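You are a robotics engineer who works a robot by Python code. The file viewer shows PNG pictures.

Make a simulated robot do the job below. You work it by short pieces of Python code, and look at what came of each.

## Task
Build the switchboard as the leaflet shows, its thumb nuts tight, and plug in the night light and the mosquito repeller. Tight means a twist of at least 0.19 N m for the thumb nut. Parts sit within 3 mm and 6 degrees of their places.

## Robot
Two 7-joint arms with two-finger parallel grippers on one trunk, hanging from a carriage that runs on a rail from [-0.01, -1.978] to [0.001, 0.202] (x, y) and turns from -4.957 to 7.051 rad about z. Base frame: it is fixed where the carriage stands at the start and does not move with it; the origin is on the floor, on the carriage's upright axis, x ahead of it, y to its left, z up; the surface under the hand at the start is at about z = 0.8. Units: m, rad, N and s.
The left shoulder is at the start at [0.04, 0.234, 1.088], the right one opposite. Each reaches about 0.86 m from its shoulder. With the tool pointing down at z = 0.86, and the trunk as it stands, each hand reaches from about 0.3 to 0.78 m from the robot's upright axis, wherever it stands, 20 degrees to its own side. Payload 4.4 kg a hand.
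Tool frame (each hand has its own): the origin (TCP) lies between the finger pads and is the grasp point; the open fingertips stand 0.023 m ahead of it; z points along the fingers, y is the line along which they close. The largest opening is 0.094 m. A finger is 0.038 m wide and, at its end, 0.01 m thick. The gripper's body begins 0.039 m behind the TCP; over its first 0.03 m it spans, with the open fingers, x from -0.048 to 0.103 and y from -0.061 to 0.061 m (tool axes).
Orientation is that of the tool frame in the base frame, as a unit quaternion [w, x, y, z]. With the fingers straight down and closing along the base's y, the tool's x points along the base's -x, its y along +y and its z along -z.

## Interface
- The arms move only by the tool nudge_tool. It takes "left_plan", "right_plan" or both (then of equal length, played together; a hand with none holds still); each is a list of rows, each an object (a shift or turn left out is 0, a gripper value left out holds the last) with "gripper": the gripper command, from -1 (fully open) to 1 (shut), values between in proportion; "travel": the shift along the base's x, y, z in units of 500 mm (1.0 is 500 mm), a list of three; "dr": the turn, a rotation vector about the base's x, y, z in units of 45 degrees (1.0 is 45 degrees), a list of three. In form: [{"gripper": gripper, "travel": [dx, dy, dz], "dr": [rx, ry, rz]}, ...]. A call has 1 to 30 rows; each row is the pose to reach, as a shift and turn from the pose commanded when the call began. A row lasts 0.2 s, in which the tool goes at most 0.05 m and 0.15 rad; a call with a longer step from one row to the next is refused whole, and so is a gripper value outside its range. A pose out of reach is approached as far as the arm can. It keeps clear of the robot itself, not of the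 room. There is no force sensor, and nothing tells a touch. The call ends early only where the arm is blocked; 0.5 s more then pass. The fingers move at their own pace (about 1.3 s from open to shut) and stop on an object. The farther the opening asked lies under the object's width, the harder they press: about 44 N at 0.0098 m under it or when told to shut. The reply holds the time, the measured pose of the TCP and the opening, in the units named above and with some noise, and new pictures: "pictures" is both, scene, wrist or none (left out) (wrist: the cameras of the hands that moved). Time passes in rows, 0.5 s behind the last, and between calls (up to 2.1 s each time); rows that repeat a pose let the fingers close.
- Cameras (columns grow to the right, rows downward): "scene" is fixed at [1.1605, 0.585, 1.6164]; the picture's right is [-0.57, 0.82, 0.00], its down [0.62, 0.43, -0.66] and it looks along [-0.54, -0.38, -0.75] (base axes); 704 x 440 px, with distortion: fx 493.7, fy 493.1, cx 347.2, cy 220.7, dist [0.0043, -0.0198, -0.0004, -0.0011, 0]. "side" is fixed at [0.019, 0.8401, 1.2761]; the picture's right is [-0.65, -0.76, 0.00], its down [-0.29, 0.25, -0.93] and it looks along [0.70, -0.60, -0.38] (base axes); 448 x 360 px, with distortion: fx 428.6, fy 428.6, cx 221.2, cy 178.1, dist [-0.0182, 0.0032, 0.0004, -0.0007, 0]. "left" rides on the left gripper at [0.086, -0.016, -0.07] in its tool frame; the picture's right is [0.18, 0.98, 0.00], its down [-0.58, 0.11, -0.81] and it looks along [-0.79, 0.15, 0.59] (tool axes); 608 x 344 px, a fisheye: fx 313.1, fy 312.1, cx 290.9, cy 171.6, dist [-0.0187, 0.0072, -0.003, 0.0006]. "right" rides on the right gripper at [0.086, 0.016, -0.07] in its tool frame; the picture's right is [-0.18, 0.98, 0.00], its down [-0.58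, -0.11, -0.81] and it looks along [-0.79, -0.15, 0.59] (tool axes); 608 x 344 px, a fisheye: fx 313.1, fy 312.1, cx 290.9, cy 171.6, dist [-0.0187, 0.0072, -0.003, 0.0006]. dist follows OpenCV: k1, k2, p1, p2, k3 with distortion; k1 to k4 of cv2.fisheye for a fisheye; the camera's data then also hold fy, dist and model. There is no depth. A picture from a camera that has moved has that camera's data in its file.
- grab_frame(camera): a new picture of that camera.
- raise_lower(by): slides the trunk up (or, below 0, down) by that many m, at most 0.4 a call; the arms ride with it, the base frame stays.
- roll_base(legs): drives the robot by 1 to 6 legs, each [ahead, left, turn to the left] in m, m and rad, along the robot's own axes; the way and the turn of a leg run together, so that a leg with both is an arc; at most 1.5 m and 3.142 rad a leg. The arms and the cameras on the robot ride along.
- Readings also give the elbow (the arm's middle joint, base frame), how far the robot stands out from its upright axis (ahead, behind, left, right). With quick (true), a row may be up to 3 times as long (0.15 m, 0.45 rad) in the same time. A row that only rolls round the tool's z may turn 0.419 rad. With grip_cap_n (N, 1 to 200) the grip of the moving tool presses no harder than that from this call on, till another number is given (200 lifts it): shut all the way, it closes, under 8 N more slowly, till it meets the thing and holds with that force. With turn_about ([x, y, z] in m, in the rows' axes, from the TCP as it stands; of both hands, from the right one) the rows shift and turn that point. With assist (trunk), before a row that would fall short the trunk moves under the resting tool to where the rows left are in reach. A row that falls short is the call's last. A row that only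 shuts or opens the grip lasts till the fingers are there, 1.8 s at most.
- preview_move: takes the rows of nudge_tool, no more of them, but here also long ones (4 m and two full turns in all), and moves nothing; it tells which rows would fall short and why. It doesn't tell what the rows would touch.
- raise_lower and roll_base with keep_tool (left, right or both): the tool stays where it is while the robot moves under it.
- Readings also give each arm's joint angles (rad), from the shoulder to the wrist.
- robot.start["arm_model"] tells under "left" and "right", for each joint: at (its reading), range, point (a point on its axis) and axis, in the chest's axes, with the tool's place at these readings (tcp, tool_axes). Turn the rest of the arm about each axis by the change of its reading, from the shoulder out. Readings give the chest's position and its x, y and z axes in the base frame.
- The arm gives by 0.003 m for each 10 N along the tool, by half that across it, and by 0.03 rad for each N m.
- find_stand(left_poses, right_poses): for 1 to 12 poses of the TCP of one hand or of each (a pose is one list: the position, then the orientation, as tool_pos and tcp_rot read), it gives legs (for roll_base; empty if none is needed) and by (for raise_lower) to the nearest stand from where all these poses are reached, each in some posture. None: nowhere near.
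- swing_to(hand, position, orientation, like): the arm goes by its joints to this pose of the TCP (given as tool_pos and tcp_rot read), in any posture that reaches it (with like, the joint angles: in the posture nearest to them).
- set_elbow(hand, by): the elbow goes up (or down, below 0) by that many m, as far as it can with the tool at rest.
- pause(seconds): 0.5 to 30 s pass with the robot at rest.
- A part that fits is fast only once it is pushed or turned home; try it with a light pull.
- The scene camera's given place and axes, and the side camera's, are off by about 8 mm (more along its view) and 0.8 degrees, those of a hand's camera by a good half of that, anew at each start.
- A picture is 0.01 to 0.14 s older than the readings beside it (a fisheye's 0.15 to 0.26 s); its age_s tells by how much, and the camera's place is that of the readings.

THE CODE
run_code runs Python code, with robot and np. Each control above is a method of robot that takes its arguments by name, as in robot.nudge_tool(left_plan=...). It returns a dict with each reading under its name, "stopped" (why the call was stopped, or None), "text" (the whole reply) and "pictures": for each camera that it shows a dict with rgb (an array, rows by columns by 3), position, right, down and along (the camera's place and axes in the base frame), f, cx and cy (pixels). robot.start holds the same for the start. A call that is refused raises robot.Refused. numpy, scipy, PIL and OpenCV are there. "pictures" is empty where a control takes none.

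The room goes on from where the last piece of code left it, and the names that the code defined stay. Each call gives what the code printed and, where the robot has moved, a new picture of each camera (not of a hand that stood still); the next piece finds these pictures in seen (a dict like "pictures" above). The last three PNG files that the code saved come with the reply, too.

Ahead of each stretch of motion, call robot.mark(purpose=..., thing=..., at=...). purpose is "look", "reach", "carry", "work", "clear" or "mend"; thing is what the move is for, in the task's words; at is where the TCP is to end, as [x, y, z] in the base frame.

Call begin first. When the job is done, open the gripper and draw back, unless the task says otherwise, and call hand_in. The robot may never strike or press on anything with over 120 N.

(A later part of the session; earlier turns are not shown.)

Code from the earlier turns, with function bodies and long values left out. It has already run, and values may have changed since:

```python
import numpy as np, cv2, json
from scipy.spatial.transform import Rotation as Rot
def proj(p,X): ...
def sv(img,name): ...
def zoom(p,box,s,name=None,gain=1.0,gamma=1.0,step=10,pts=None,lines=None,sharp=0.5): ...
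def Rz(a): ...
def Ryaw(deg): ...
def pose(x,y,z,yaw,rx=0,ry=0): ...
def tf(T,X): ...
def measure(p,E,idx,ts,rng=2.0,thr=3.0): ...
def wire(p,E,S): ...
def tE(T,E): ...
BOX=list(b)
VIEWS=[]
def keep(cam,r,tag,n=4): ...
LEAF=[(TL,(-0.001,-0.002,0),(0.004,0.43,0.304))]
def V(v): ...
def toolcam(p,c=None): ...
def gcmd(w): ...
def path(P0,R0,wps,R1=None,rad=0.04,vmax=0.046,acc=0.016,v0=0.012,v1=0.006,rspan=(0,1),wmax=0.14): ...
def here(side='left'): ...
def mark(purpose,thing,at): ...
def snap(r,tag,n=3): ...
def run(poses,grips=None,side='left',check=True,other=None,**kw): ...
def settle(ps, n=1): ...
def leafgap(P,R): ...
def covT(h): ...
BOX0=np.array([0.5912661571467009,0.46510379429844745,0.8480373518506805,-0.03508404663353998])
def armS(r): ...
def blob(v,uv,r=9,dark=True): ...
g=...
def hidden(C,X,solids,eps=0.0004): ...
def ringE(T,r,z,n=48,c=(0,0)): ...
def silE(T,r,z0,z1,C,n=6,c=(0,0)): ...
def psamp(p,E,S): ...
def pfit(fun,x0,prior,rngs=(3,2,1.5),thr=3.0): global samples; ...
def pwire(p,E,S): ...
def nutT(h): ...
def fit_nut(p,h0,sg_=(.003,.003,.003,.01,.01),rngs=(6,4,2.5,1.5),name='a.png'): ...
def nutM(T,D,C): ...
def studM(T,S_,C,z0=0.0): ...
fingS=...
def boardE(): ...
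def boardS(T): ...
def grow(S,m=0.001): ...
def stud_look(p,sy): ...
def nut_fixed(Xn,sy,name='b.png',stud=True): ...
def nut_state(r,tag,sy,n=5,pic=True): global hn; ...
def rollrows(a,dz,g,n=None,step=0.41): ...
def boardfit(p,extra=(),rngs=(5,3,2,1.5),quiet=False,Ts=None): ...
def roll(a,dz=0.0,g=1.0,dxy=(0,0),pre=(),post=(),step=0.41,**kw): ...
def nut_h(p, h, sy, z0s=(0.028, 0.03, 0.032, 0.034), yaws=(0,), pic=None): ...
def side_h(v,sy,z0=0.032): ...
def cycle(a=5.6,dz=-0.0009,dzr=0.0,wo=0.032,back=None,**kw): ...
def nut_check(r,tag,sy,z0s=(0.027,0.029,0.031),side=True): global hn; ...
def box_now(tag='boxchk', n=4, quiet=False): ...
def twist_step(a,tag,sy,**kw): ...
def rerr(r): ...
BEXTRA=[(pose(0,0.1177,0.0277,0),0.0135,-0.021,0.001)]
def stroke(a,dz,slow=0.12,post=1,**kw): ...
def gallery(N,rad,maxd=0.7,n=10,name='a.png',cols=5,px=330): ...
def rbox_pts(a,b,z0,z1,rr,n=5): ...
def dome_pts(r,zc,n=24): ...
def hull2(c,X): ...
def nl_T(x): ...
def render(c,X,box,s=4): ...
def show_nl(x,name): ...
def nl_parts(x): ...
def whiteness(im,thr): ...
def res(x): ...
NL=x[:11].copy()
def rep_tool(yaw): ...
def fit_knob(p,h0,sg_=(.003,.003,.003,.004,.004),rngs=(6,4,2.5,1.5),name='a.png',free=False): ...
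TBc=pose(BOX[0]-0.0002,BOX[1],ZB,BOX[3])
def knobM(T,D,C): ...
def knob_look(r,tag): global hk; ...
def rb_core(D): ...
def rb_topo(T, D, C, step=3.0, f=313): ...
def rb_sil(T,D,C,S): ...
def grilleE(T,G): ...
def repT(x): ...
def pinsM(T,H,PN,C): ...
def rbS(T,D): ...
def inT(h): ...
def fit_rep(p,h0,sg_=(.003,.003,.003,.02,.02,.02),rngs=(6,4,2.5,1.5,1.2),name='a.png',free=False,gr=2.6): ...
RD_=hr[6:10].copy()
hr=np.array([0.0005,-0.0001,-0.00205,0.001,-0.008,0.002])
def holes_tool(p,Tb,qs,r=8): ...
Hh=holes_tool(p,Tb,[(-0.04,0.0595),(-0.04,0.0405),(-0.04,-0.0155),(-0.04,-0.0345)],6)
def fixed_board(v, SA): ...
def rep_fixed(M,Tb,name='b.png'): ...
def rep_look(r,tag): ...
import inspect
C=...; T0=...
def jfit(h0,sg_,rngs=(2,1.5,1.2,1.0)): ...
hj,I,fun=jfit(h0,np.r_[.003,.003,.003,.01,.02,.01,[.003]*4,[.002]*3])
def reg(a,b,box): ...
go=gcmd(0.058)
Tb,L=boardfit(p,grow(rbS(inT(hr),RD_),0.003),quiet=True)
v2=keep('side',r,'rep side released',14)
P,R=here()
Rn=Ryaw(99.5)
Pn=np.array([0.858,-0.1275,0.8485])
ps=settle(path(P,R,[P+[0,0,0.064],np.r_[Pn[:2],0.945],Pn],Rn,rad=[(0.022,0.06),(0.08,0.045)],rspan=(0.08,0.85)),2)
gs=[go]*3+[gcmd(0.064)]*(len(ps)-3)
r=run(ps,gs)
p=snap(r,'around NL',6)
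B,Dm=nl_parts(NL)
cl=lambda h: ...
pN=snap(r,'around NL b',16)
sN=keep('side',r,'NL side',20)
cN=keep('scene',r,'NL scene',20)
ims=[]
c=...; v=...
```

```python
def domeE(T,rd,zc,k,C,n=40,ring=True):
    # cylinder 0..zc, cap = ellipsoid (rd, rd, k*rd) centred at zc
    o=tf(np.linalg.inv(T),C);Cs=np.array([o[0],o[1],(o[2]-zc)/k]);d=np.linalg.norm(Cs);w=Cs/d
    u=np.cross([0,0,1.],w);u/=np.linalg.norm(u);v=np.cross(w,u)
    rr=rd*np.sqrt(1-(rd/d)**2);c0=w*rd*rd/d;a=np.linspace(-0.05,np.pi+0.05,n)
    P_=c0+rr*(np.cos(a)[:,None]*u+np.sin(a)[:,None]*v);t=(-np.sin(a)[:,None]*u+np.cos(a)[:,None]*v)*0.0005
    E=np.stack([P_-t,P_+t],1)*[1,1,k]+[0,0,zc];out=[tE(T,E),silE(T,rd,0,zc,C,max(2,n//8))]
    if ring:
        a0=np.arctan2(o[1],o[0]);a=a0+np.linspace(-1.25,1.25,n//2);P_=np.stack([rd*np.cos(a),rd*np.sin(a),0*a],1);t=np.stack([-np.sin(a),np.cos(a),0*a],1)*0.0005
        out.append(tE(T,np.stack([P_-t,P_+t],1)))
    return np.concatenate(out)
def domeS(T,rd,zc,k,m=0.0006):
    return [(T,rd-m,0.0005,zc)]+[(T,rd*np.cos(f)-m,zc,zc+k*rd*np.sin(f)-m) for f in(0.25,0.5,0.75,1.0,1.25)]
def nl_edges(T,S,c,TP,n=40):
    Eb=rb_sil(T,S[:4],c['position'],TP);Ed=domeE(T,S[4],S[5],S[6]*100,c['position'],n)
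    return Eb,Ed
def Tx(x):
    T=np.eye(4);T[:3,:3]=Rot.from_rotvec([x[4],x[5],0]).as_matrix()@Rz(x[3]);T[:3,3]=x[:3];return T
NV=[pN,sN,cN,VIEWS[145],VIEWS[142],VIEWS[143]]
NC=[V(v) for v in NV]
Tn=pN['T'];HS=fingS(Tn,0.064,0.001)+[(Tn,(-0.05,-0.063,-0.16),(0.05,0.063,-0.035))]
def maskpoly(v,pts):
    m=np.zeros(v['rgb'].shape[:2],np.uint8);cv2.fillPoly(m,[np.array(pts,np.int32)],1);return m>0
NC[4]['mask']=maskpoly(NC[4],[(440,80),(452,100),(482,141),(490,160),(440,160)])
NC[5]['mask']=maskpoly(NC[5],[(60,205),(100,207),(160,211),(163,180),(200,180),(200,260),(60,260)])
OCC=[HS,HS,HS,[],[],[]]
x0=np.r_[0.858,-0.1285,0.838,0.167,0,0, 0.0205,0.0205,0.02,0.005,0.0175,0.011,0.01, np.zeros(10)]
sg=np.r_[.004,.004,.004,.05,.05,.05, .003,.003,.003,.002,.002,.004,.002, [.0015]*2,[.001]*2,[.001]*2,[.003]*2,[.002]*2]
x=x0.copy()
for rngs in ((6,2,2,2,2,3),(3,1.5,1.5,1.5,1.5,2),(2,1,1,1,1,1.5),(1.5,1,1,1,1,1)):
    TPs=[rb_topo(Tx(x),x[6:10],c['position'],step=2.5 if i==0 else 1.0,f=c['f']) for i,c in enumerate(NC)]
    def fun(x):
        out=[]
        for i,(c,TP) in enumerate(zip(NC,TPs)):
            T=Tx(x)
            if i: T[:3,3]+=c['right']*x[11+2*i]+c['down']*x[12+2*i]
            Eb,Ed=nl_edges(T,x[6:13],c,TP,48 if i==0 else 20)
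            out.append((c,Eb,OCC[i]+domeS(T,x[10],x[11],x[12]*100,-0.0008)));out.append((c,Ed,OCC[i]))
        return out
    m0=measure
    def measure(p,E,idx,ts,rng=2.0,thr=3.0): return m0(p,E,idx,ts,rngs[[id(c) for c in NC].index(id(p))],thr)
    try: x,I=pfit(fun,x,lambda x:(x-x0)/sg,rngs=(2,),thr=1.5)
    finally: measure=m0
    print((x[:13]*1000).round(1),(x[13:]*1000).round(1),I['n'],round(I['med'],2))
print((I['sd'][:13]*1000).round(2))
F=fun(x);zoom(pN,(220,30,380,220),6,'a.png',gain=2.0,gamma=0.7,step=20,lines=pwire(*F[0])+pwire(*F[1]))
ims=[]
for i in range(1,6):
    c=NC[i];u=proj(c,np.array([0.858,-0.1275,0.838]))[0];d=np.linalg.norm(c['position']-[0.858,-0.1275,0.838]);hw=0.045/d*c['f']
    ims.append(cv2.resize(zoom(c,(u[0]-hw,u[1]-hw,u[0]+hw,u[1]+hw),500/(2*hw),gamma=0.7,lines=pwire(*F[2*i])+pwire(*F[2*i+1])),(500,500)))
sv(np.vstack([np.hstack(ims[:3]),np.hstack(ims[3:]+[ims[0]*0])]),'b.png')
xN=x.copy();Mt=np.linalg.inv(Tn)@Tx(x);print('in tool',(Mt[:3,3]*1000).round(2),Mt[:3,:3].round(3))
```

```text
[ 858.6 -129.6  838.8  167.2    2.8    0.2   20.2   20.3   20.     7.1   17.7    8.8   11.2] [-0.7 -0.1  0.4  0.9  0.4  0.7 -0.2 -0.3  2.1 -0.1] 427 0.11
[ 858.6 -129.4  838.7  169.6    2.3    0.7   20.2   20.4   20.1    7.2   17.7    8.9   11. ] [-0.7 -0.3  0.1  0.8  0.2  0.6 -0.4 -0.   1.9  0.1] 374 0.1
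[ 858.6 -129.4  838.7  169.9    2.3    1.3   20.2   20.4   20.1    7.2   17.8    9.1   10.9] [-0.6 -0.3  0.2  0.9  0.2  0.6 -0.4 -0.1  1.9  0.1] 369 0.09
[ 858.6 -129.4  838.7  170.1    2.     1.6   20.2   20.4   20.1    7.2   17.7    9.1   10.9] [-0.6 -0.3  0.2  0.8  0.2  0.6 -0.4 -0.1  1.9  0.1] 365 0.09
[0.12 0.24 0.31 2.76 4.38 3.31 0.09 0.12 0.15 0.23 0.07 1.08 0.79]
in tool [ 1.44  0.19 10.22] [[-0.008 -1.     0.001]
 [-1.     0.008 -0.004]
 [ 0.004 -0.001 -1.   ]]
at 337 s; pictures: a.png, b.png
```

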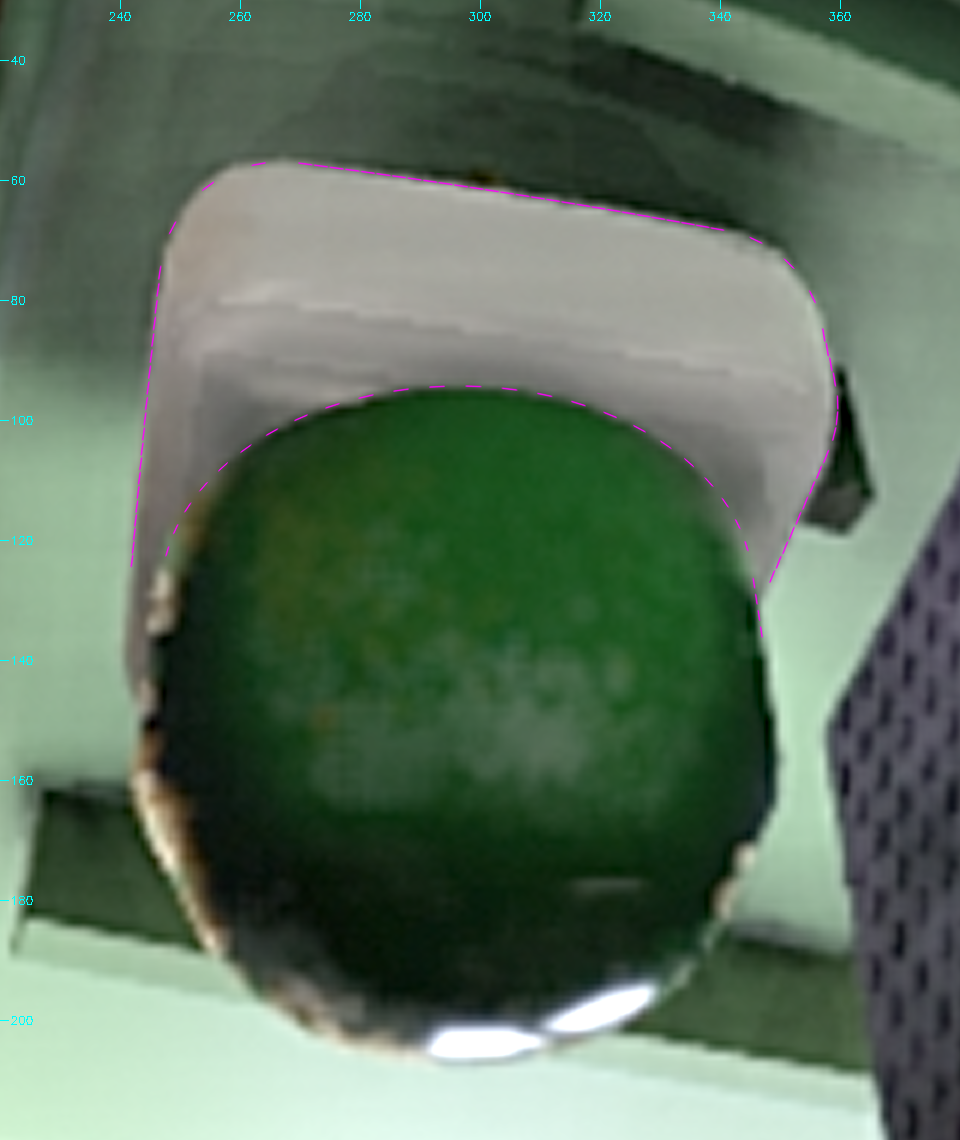

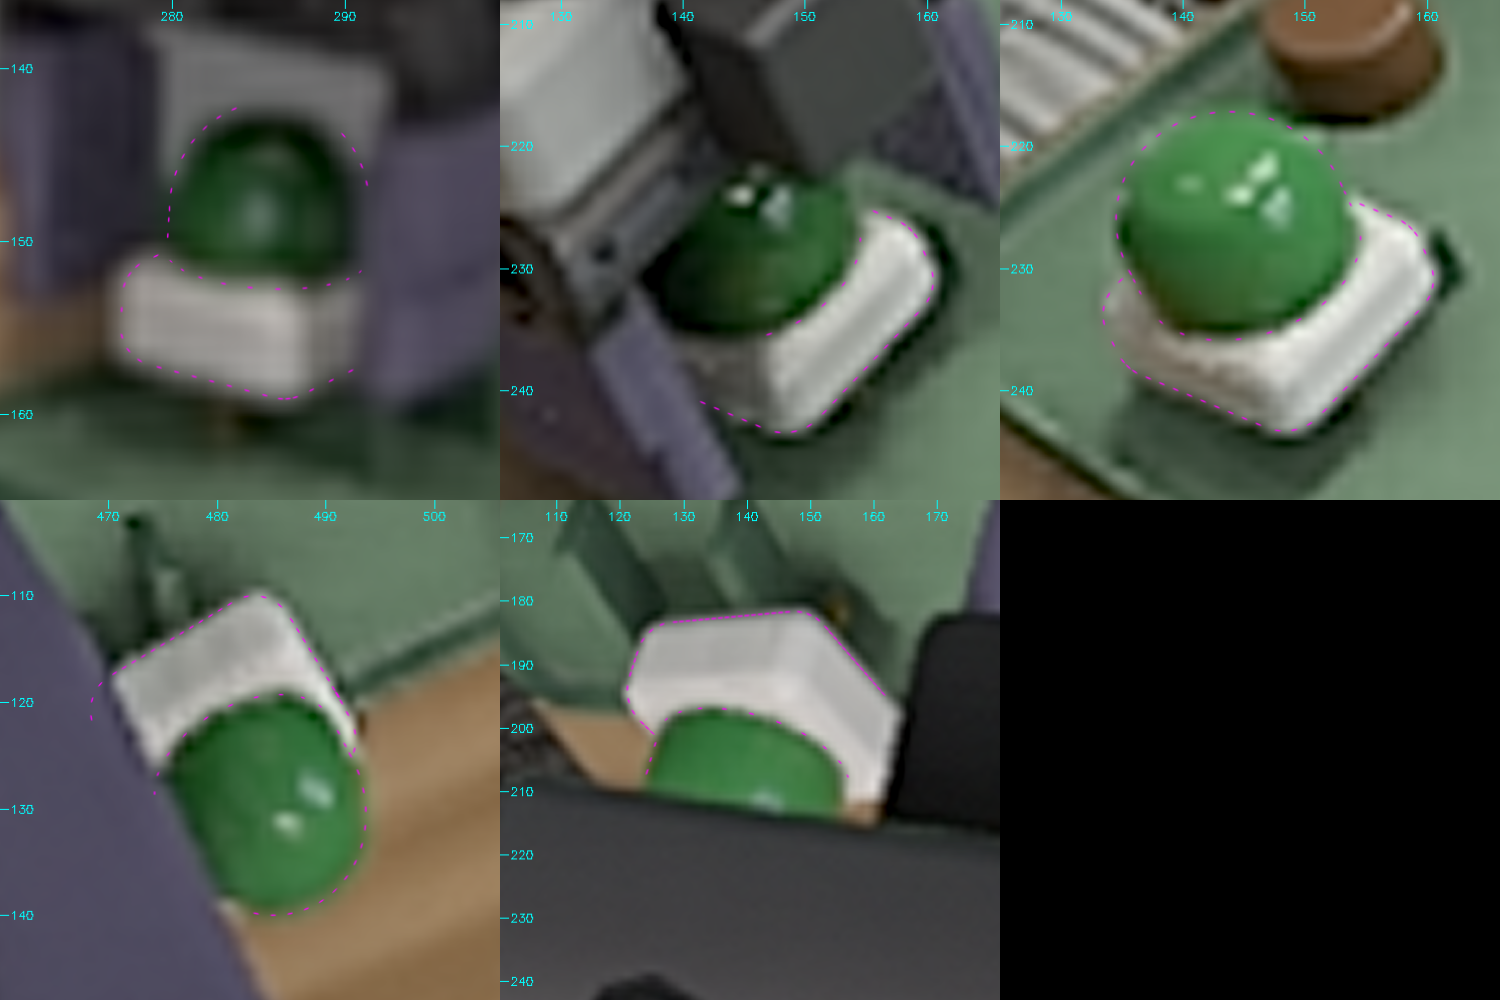

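```python
P,R=here()
Pg=P+R@np.array([0.0013,0.0001,0.003])
mark('reach','night light',Pg)
r=run([(P+(Pg-P)*0.7,R),(Pg,R),(Pg,R)],[gcmd(0.056),gcmd(0.048),1.0])
pG=snap(r,'grip NL',16)
NS=xN[6:13].copy()
def fit_nl(p,h0,sg_=(.002,.001,.002,.02,.02,.02),rngs=(5,3,2,1.5),name='a.png',free=False):
    # h: pose of the base's top centre in the tool frame (model x along tool x)
    tc=toolcam(p);h=np.r_[h0[:6],NS] if free else np.array(h0[:6],float);h0=h.copy();sg_=np.r_[sg_,[0.0003]*4,0.0003,0.002,0.001] if free else np.array(sg_)
    for rng in rngs:
        S=h[6:13] if free else NS;TP=rb_topo(inT(h),S[:4],tc['position'],step=2.0)
        def fun(h):
            S=h[6:13] if free else NS;T=inT(h);Eb,Ed=nl_edges(T,S,tc,TP,48);F=fingS(np.eye(4),p['w']+0.002,0.001)
            return [(tc,Eb,F+domeS(T,S[4],S[5],S[6]*100,-0.0008)),(tc,Ed,F)]
        h,I=pfit(fun,h,lambda x:(x-h0)/sg_,rngs=(rng,),thr=1.5)
    print('NL in hand mm',(h[:3]*1000).round(2),'rot',h[3:6].round(4),(h[6:]*1000).round(2),'n',I['n'],'med',round(I['med'],2),'sd',(I['sd'][:6]*1000).round(2))
    F=fun(h)
    if name: zoom(p,(210,30,390,230),5.5,name,gain=1.6,gamma=0.7,step=20,lines=pwire(*F[0])+pwire(*F[1]))
    return h
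hA=fit_nl(pN,np.r_[0.0014,0.0002,0.0102,0,0,0],name=None,free=True)
NS=hA[6:13].copy()
hn=fit_nl(pG,hA[:6]-np.r_[0.0013,0.0001,0.003,0,0,0])
```

```text
3 rows | stopped None | t 338.1 | pos [0.8569, -0.1294, 0.8455] err mm [-1.2 -0.6  0. ] rot err [ 0.002 -0.001 -0.003] w 0.0388 
   q [1.197, 0.843, -0.784, 0.702, -2.115, 1.686, -0.887] el [0.5639, 0.0104, 0.9847] chest z 1.0616
NL in hand mm [1.66 0.17 9.98] rot [-0.0057  0.0012 -0.0116] [20.17 20.21 20.27  7.2  17.75 11.49  8.94] n 174 med 0.16 sd [0.61 0.13 0.63 2.35 8.66 2.37]
NL in hand mm [1.47 0.13 6.15] rot [-0.0143 -0.0033 -0.0172] [] n 176 med 0.17 sd [0.05 0.02 0.06 1.92 3.1  2.5 ]
at 338 s; pictures: scene, left, side, a.png
```

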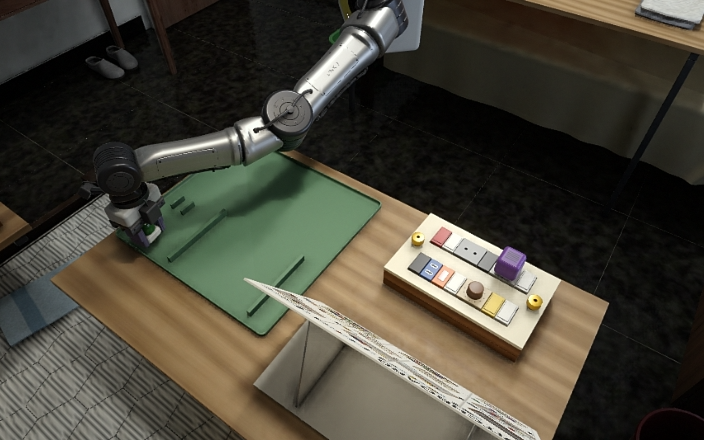

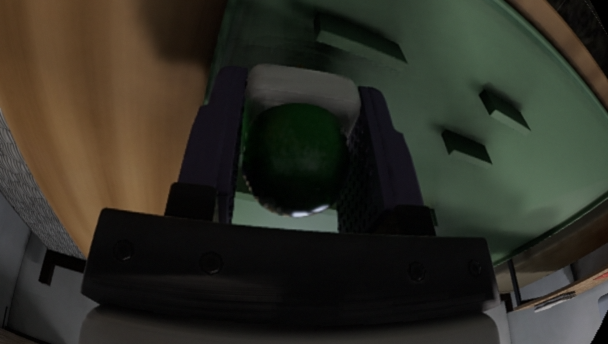

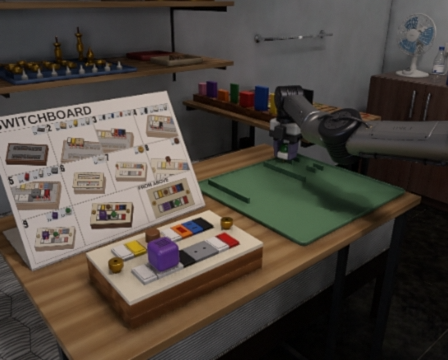

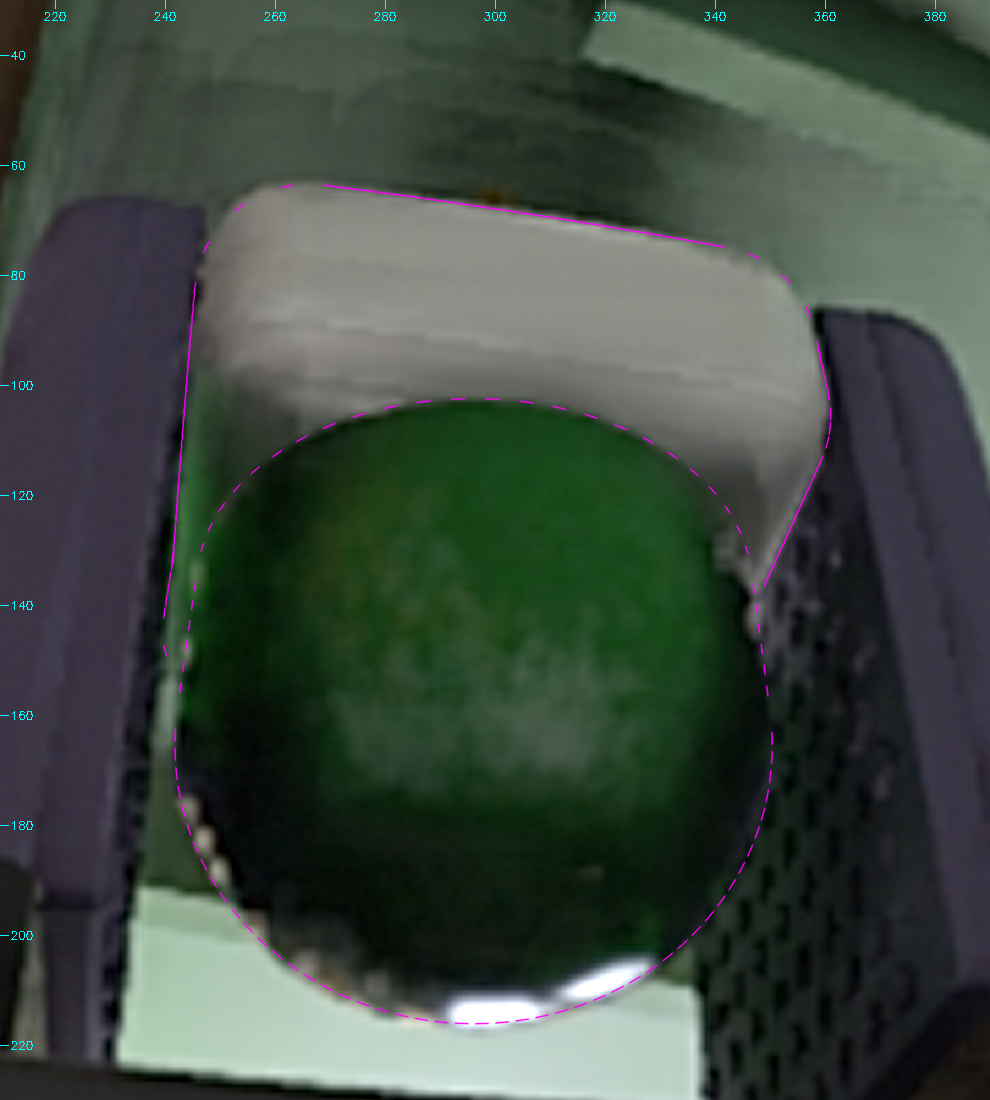

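```python
P,R=here()
hn=np.r_[0.0008,0.0001,0.0067,-0.005,0,-0.008]
Rh=Ryaw(88.0)
Cg=tf(TBc,np.array([-0.0401,-0.0246,0.0132]));print(Cg,tf(TBc,np.array([-0.039,0.0504,0.0])))
Ph=np.r_[Cg[:2],0.9195]-np.r_[(Rh@hn[:3])[:2],0]
ps=settle(path(P,R,[P+[0,0,0.095],np.r_[Ph[:2],0.948],Ph],Rh,rad=[(0.06,0.07),(0.05,0.02)],rspan=(0.12,0.85)),2)
print(len(ps),np.array([np.r_[p_[0],leafgap(*p_).min()] for p_ in ps]).round(4))
mark('carry','night light',np.r_[Ph[:2],0.888])
r=run(ps,1.0)
pH=snap(r,'hover gsock',12)
h1=fit_nl(pH,hn,name='c.png')
def nlS(T): return rbS(T,NS[:4])+domeS(T,NS[4],NS[5],NS[6]*100,-0.002)
print(BEXTRA)
BEXTRA+=grow(rbS(pose(-0.0397,0.0505,0.0565,0),hj[6:10]),0.003)
Tb,L=boardfit(pH,grow(rbS(inT(h1),NS[:4]),0.003)+domeS(inT(h1),NS[4],NS[5],NS[6]*100,-0.003))
zoom(pH,(0,0,608,260),2.6,'a.png',gamma=0.7,step=20,lines=wire(*L))
M=np.linalg.inv(Tb)@inT(h1);print('NL bottom in box',(tf(M,np.array([0,0,-NS[2]]))*1000).round(2),'TCP',(np.linalg.inv(Tb)[:3,3]*1000).round(2));print(M[:3,:3].round(4))
```

```text
[0.5504 0.4421 0.8606] [0.5541 0.517  0.8474]
21 [[ 0.8581 -0.1288  0.865  -0.0807]
 [ 0.8571 -0.1269  0.8996 -0.0627]
 [ 0.8442 -0.103   0.9334 -0.0351]
 [ 0.8234 -0.0642  0.9413 -0.0134]
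 [ 0.802  -0.0245  0.9419  0.0051]
 [ 0.7806  0.0152  0.9424  0.0236]
 [ 0.7593  0.0549  0.9429  0.0422]
 [ 0.7379  0.0946  0.9434  0.0608]
 [ 0.7165  0.1343  0.944   0.0794]
 [ 0.6952  0.1741  0.9445  0.098 ]
 [ 0.6738  0.2138  0.945   0.1166]
 [ 0.6524  0.2535  0.9455  0.1347]
 [ 0.6311  0.2932  0.946   0.1528]
 [ 0.6097  0.3329  0.9466  0.1709]
 [ 0.5885  0.3724  0.9471  0.189 ]
 [ 0.5704  0.406   0.9474  0.2044]
 [ 0.5568  0.4311  0.9432  0.2138]
 [ 0.5506  0.4428  0.93    0.2125]
 [ 0.5505  0.4429  0.9208  0.208 ]
 [ 0.5505  0.4429  0.9195  0.2074]
 [ 0.5505  0.4429  0.9195  0.2074]]
21 rows | stopped None | t 342.7 | pos [0.549, 0.4405, 0.9198] err mm [-1.5 -2.4  0.3] rot err [-0.001 -0.001 -0.002] w 0.0388 
   q [1.115, 2.365, -1.592, 1.471, -1.201, 1.271, -1.768] el [0.2418, 0.3638, 1.1672] chest z 1.0597
NL in hand mm [ 1.69 -0.03  5.91] rot [ 0.0003  0.0013 -0.0039] [] n 154 med 0.16 sd [0.05 0.03 0.05 2.92 2.52 3.63]
[(array([[1.    , 0.    , 0.    , 0.    ],
       [0.    , 1.    , 0.    , 0.1177],
       [0.    , 0.    , 1.    , 0.0277],
       [0.    , 0.    , 0.    , 1.    ]]), 0.0135, -0.021, 0.001), (array([[ 1.    ,  0.    ,  0.    ,  0.    ],
       [ 0.    ,  1.    ,  0.    , -0.1177],
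       [ 0.    ,  0.    ,  1.    ,  0.0277],
       [ 0.    ,  0.    ,  0.    ,  1.    ]]), 0.0135, -0.021, 0.001), (array([[1.    , 0.    , 0.    , 0.04  ],
       [0.    , 1.    , 0.    , 0.0255],
       [0.    , 0.    , 1.    , 0.0322],
       [0.    , 0.    , 0.    , 1.    ]]), 0.0152, -0.019, 0.001)]
board d mm [-1.09 -1.8  -0.41] rad [-0.011  -0.0024 -0.0053] inl 395 n 446 med 0.19 sd [0.05 0.06 0.07 0.71 0.58 0.35]
NL bottom in box [-41.68 -26.67  45.47] TCP [-42.   -24.89  71.65]
[[-0.0013  0.9999 -0.0113]
 [-1.     -0.0013  0.0037]
 [ 0.0037  0.0113  0.9999]]
at 343 s; pictures: scene, left, side, c.png, a.png
```

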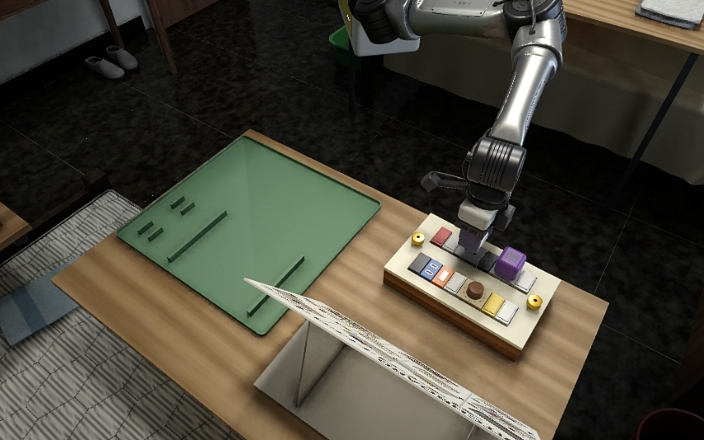

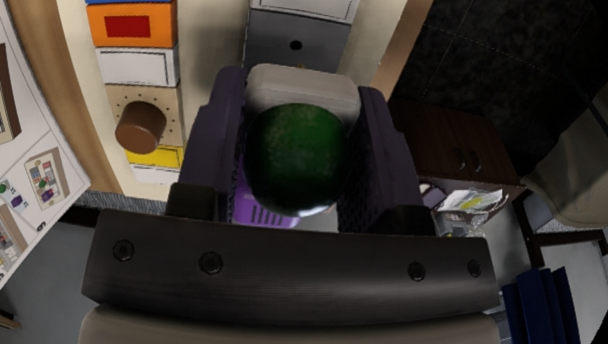

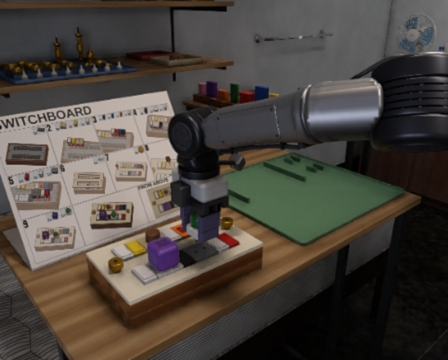

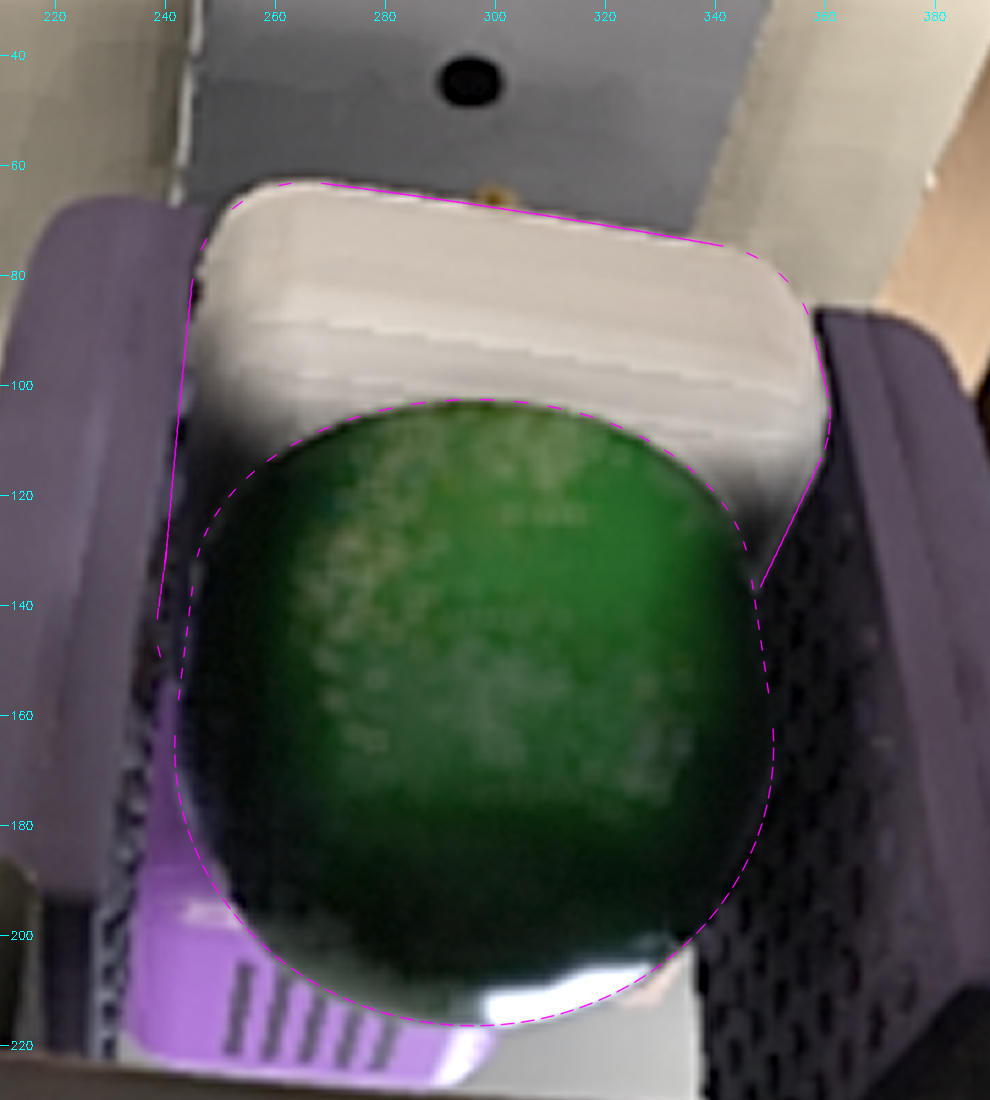

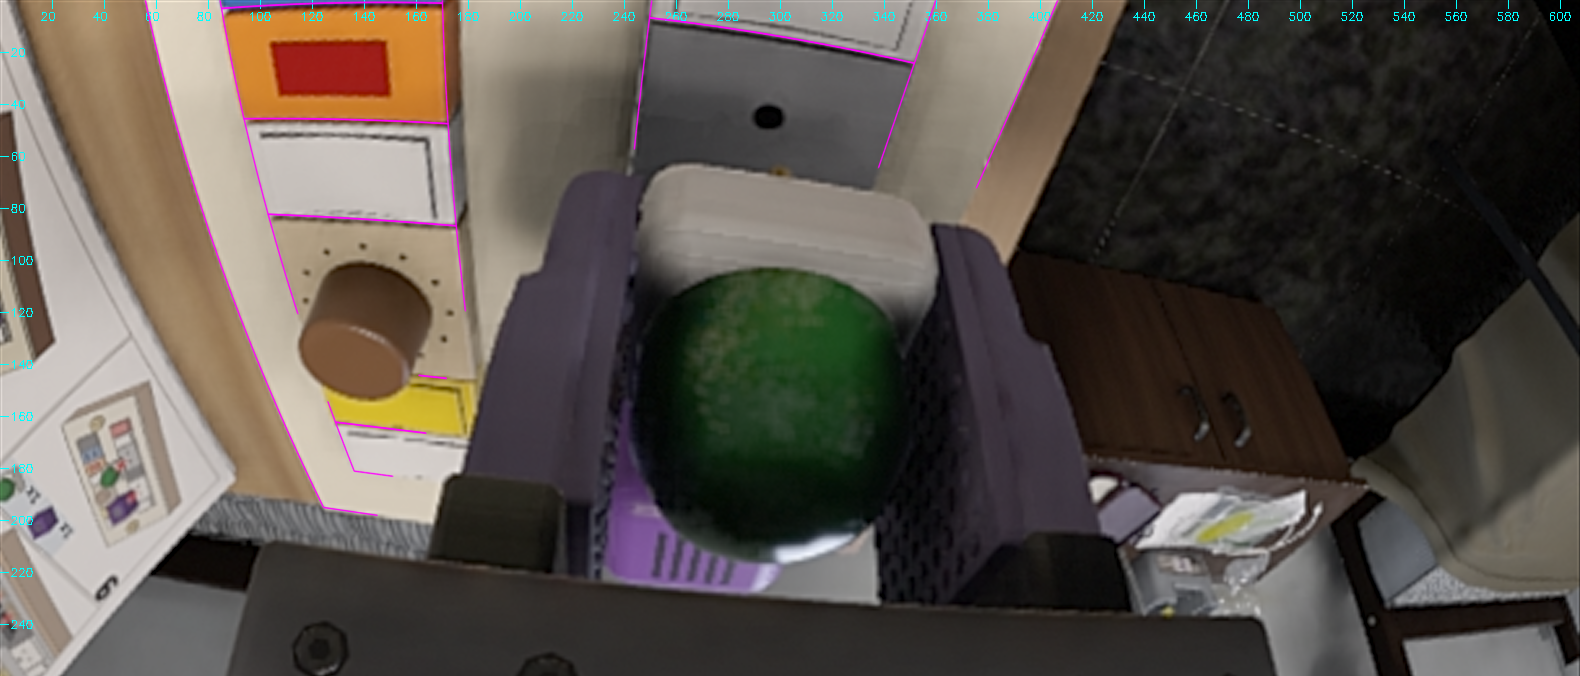

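```python
print('hole',holes_tool(pH,Tb,[(-0.0401,-0.0341)])*1000)
def nl_fixed(M,Tb,r,name='b.png',pl=0.012):
    ims=[];out=[]
    for cam in('scene','side'):
        v=keep(cam,r,'NL '+cam,24);C,T0=fixed_board(v,armS(r)+LEAF+grow(rbS(pose(*BOX0)@M,NS[:4]),0.004));Tt=T0@np.linalg.inv(Tb)
        Sf=fingS(Tt,r['left_width'],0.0)+[(Tt,(-0.05,-0.063,-0.16),(0.05,0.063,-0.035)),(Tt,(0.03,-0.04,-0.115),(0.12,0.005,-0.055))];TP=rb_topo(T0@M,NS[:4],C['position'],step=1.0,f=C['f'])
        Eb,Ed=nl_edges(T0@M,NS,C,TP,20);Sb=rbS(T0@M,NS[:4])
        Ep,Sp=pinsM(T0@M,NS[2],[(0.0095,0,0.002,pl),(-0.0095,0,0.002,pl)],C['position']);u=proj(C,tf(T0@M,np.array([0,0,-0.022])))[0]
        Eh=np.concatenate([ringE(T0,0.0026,0.0132,10,c=h[:2]) for h in Hh[2:]])
        Ef=np.array([[tf(Tt,np.array([a,s*w_,0.023])),tf(Tt,np.array([b,s*w2,z2]))] for s in(1,-1) for a,w_,b,w2,z2 in[]]).reshape(-1,2,3)
        bx=(int(u[0])-22,int(u[1])-26,int(u[0])+22,int(u[1])+24)
        ims.append(np.vstack([zoom(v,bx,13,gamma=0.55,step=10,lines=pwire(C,Eb,Sf+domeS(T0@M,NS[4],NS[5],NS[6]*100))+pwire(C,Ed,Sf)+pwire(C,Ep,Sp+Sf+Sb)+pwire(C,Eh,Sp+Sf+Sb)),zoom(v,bx,13,gamma=0.55,step=10)]))
        out.append((v,C,T0,Tt,Sf))
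    sv(np.hstack(ims),name);return out
FX=nl_fixed(M,Tb,r)
```

```text
hole [[-40.3679 -33.5972  13.2   ]]
scene board shift [0.86 0.22] 644
side board shift [-0.68 -0.5 ] 401
at 343 s; pictures: b.png
```

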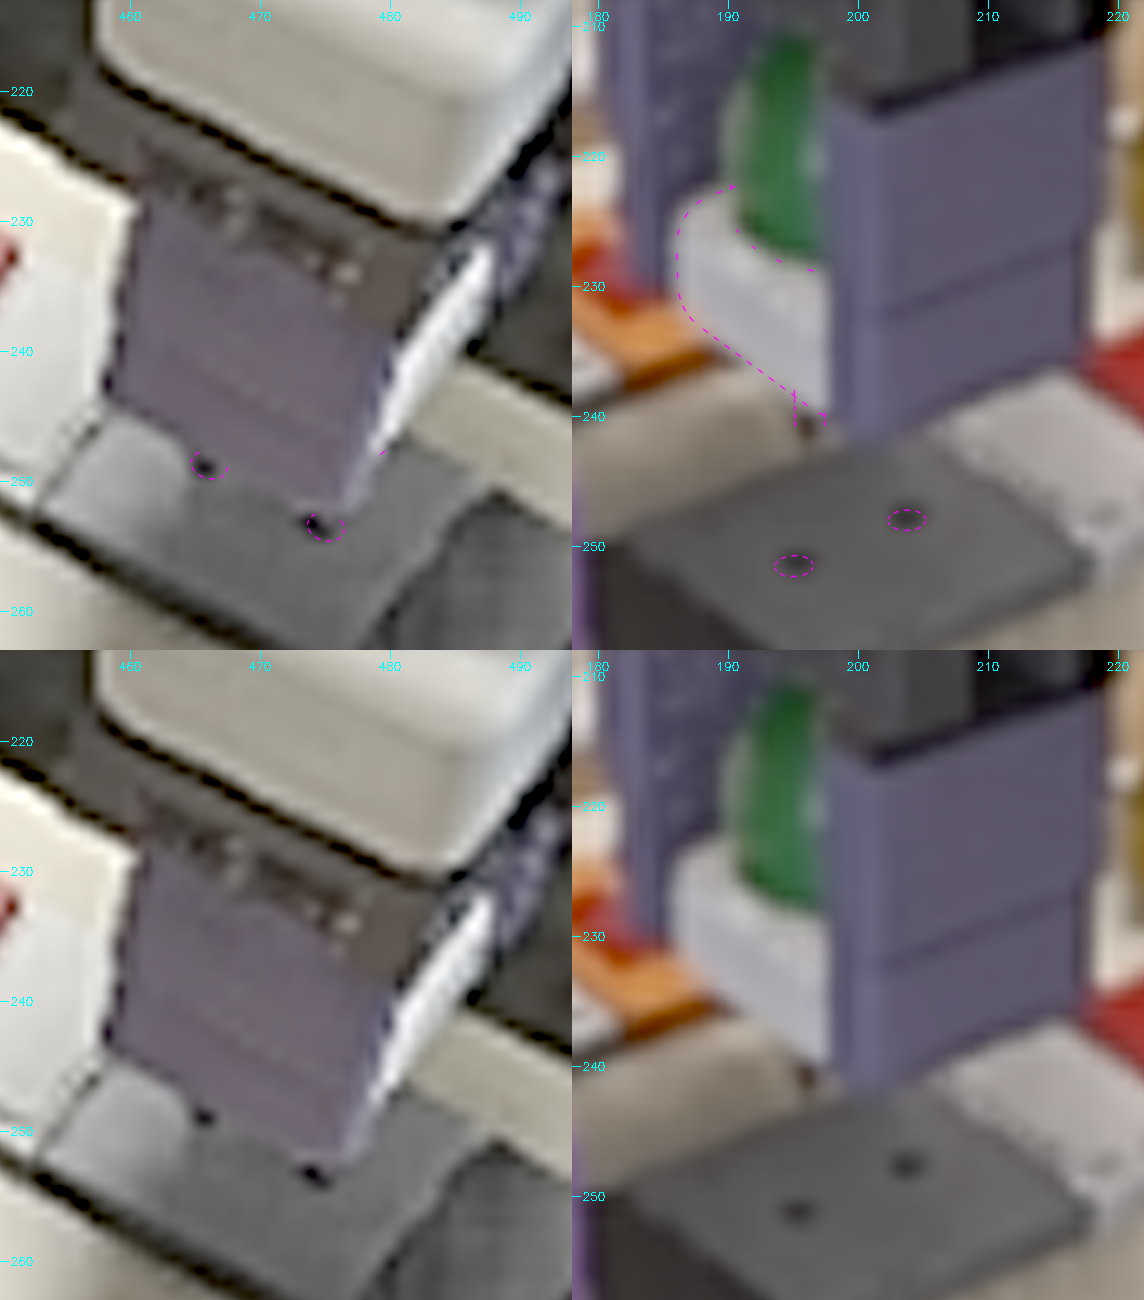

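```python
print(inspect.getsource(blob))
def pin_off(FX,Tb,p,M,upin_side,zt):
    v,C,T0,Tt,Sf=FX[1]
    # side: hole centres
    uh=[]
    for h in Hh[2:]:
        u=proj(C,tf(T0,h))[0]
        for i in range(4): u=blob(v,u,2.6)
        uh.append(u);print('hole side',u.round(2),'model',proj(C,tf(T0,h))[0].round(2))
    return uh
uh=pin_off(FX,Tb,pH,M,None,None)
v,C,T0,Tt,Sf=FX[1]
g=v['rgbf']
np.set_printoptions(linewidth=200)
print('cols 192..200');print(g[238:245,192:201,2].round(0));print((g[238:245,192:201,0]-g[238:245,192:201,2]).round(0))
gh=pH['rgbf'];print('cols 293..307');print((gh[62:70,293:308,0]-gh[62:70,293:308,2]).round(0))
for px in(0.0095,-0.0095):
    X=tf(M,np.array([px,0,-NS[2]-0.012]));print((X*1000).round(2),'side',proj(C,tf(T0,X))[0].round(2),'hand',proj(toolcam(pH),tf(Tb,X))[0].round(2))
```

```text
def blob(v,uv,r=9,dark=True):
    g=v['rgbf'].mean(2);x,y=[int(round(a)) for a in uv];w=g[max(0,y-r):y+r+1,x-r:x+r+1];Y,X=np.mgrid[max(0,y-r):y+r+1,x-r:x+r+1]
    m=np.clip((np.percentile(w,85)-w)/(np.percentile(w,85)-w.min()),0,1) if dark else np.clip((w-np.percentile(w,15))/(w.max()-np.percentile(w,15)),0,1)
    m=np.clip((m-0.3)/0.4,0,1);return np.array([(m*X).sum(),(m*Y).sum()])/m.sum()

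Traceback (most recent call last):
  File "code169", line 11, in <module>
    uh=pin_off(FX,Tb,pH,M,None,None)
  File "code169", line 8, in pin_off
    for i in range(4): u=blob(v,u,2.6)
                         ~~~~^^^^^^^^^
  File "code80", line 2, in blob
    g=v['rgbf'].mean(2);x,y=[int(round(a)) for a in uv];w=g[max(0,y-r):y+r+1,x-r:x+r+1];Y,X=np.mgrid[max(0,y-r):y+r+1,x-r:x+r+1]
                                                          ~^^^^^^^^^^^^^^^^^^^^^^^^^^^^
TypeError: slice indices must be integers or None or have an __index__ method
at 343 s; pictures: none, as the robot has not moved
```

```python
v,C,T0,Tt,Sf=FX[1]
for h in Hh[2:]:
    u=proj(C,tf(T0,h))[0]
    for i in range(4): u=blob(v,u,3)
    print('hole side',u.round(2),'model',proj(C,tf(T0,h))[0].round(2))
g=v['rgbf']
np.set_printoptions(linewidth=200)
print('cols 192..200');print(g[238:245,192:201,2].round(0));print((g[238:245,192:201,0]-g[238:245,192:201,2]).round(0))
gh=pH['rgbf'];print('cols 293..307');print((gh[62:70,293:308,0]-gh[62:70,293:308,2]).round(0))
for px in(0.0095,-0.0095):
    X=tf(M,np.array([px,0,-NS[2]-0.012]));print((X*1000).round(2),'side',proj(C,tf(T0,X))[0].round(2),'hand',proj(toolcam(pH),tf(Tb,X))[0].round(2))
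```

```text
hole side [195.39 251.29] model [195.04 251.51]
hole side [203.62 247.57] model [203.73 247.98]
cols 192..200
[[101.  95.  99. 115. 128. 125.  79.  63.  70.]
 [ 76.  75.  73.  78.  97. 110.  75.  63.  70.]
 [ 58.  64.  63.  50.  43.  63.  60.  62.  68.]
 [ 52.  57.  57.  44.  24.  45.  61.  60.  63.]
 [ 50.  52.  54.  49.  35.  45.  55.  52.  52.]
 [ 47.  49.  50.  47.  37.  38.  38.  39.  42.]
 [ 42.  39.  36.  34.  32.  33.  33.  35.  38.]]
[[ 24.  18.  10.   2.  -5. -10. -15. -20. -21.]
 [ 26.  23.  17.   8.   1.  -7. -13. -18. -21.]
 [ 24.  23.  20.  14.   7.  -0.  -8. -15. -19.]
 [ 22.  21.  20.  17.  12.   6.  -1.  -9. -14.]
 [ 19.  19.  18.  16.  13.   9.   3.  -4.  -8.]
 [ 16.  15.  14.  12.   9.   7.   4.   0.  -3.]
 [ 12.  10.   9.   7.   5.   4.   3.   1.   0.]]
cols 293..307
[[-0. -0. -0.  0.  1.  2.  3.  3.  3.  2.  1.  0.  0.  0.  0.]
 [-0. -0.  0.  2.  5.  8. 10. 10.  8.  6.  3.  2.  0.  0.  0.]
 [-0.  1.  2.  6. 12. 17. 21. 21. 18. 14.  9.  5.  2.  1.  0.]
 [ 2.  3.  6. 12. 20. 26. 30. 31. 29. 24. 18. 10.  4.  1.  1.]
 [ 8.  9. 12. 17. 25. 30. 33. 34. 34. 32. 24. 15.  6.  2.  1.]
 [15. 15. 16. 20. 24. 28. 29. 31. 33. 32. 27. 18.  9.  4.  2.]
 [18. 19. 19. 21. 23. 23. 24. 25. 27. 28. 25. 19. 13.  8.  6.]
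 [19. 20. 20. 21. 21. 20. 20. 21. 22. 24. 23. 19. 16. 14. 12.]]
[-41.56 -36.22  33.51] side [205.02 238.16] hand [299.52  65.49]
[-41.54 -17.22  33.44] side [196.27 241.62] hand [290.98  99.76]
at 343 s; pictures: none, as the robot has not moved
```

```python
P,R=here()
Pn=P+Rz(BOX[3])@np.array([0.0013,0.0015,-0.017])
mark('carry','night light',np.r_[Pn[:2],0.888])
r=run([(P+(Pn-P)*np.array([0.8,0.8,0.6]),R),(P+(Pn-P)*np.array([1,1,0.94]),R),(Pn,R),(Pn,R)],1.0)
def nl_look(r,tag):
    p=snap(r,tag,12);h=fit_nl(p,h1,name='c.png',rngs=(3,2,1.5));Tb,L=boardfit(p,grow(rbS(inT(h),NS[:4]),0.003)+domeS(inT(h),NS[4],NS[5],NS[6]*100,-0.003))
    M=np.linalg.inv(Tb)@inT(h1);print('NL bottom in box',(tf(M,np.array([0,0,-NS[2]]))*1000).round(2),'TCP',(np.linalg.inv(Tb)[:3,3]*1000).round(2),'tilt',M[:2,2].round(4),'yaw',M[0,0].round(4))
    tc=toolcam(p);Eh=np.concatenate([ringE(Tb,0.0026,0.0132,16,c=h_[:2]) for h_ in Hh[2:]]);Ep,Sp=pinsM(inT(h1),NS[2],[(0.0095,0,0.002,0.012)],tc['position'])
    zoom(p,(275,45,325,85),20,'a.png',gain=1.5,gamma=0.7,step=10,lines=pwire(tc,Eh,[])+pwire(tc,Ep,[]))
    FX=nl_fixed(M,Tb,r);return p,Tb,M,FX
p2,Tb2,M2,FX2=nl_look(r,'near gsock')
```

```text
4 rows | stopped None | t 343.6 | pos [0.5504, 0.4437, 0.9036] err mm [-1.4 -0.7  1.1] rot err [-0.003 -0.003 -0.002] w 0.0388 
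   q [1.155, 2.349, -1.632, 1.466, -1.23, 1.251, -1.759] el [0.2459, 0.3686, 1.155] chest z 1.061
NL in hand mm [1.33 0.16 6.37] rot [-0.003   0.0021 -0.0026] [] n 161 med 0.16 sd [0.05 0.03 0.07 2.9  2.54 3.56]
board d mm [-1.24 -0.91  0.72] rad [-0.0082  0.0006 -0.0054] inl 449 n 520 med 0.16 sd [0.04 0.04 0.06 0.66 0.56 0.36]
NL bottom in box [-39.59 -25.25  29.64] TCP [-39.83 -23.54  55.82] tilt [-0.0085  0.0007] yaw -0.0013
scene board shift [0.98 0.31] 610
side board shift [-0.86 -0.45] 368
at 344 s; pictures: scene, left, side, c.png, a.png, b.png
```

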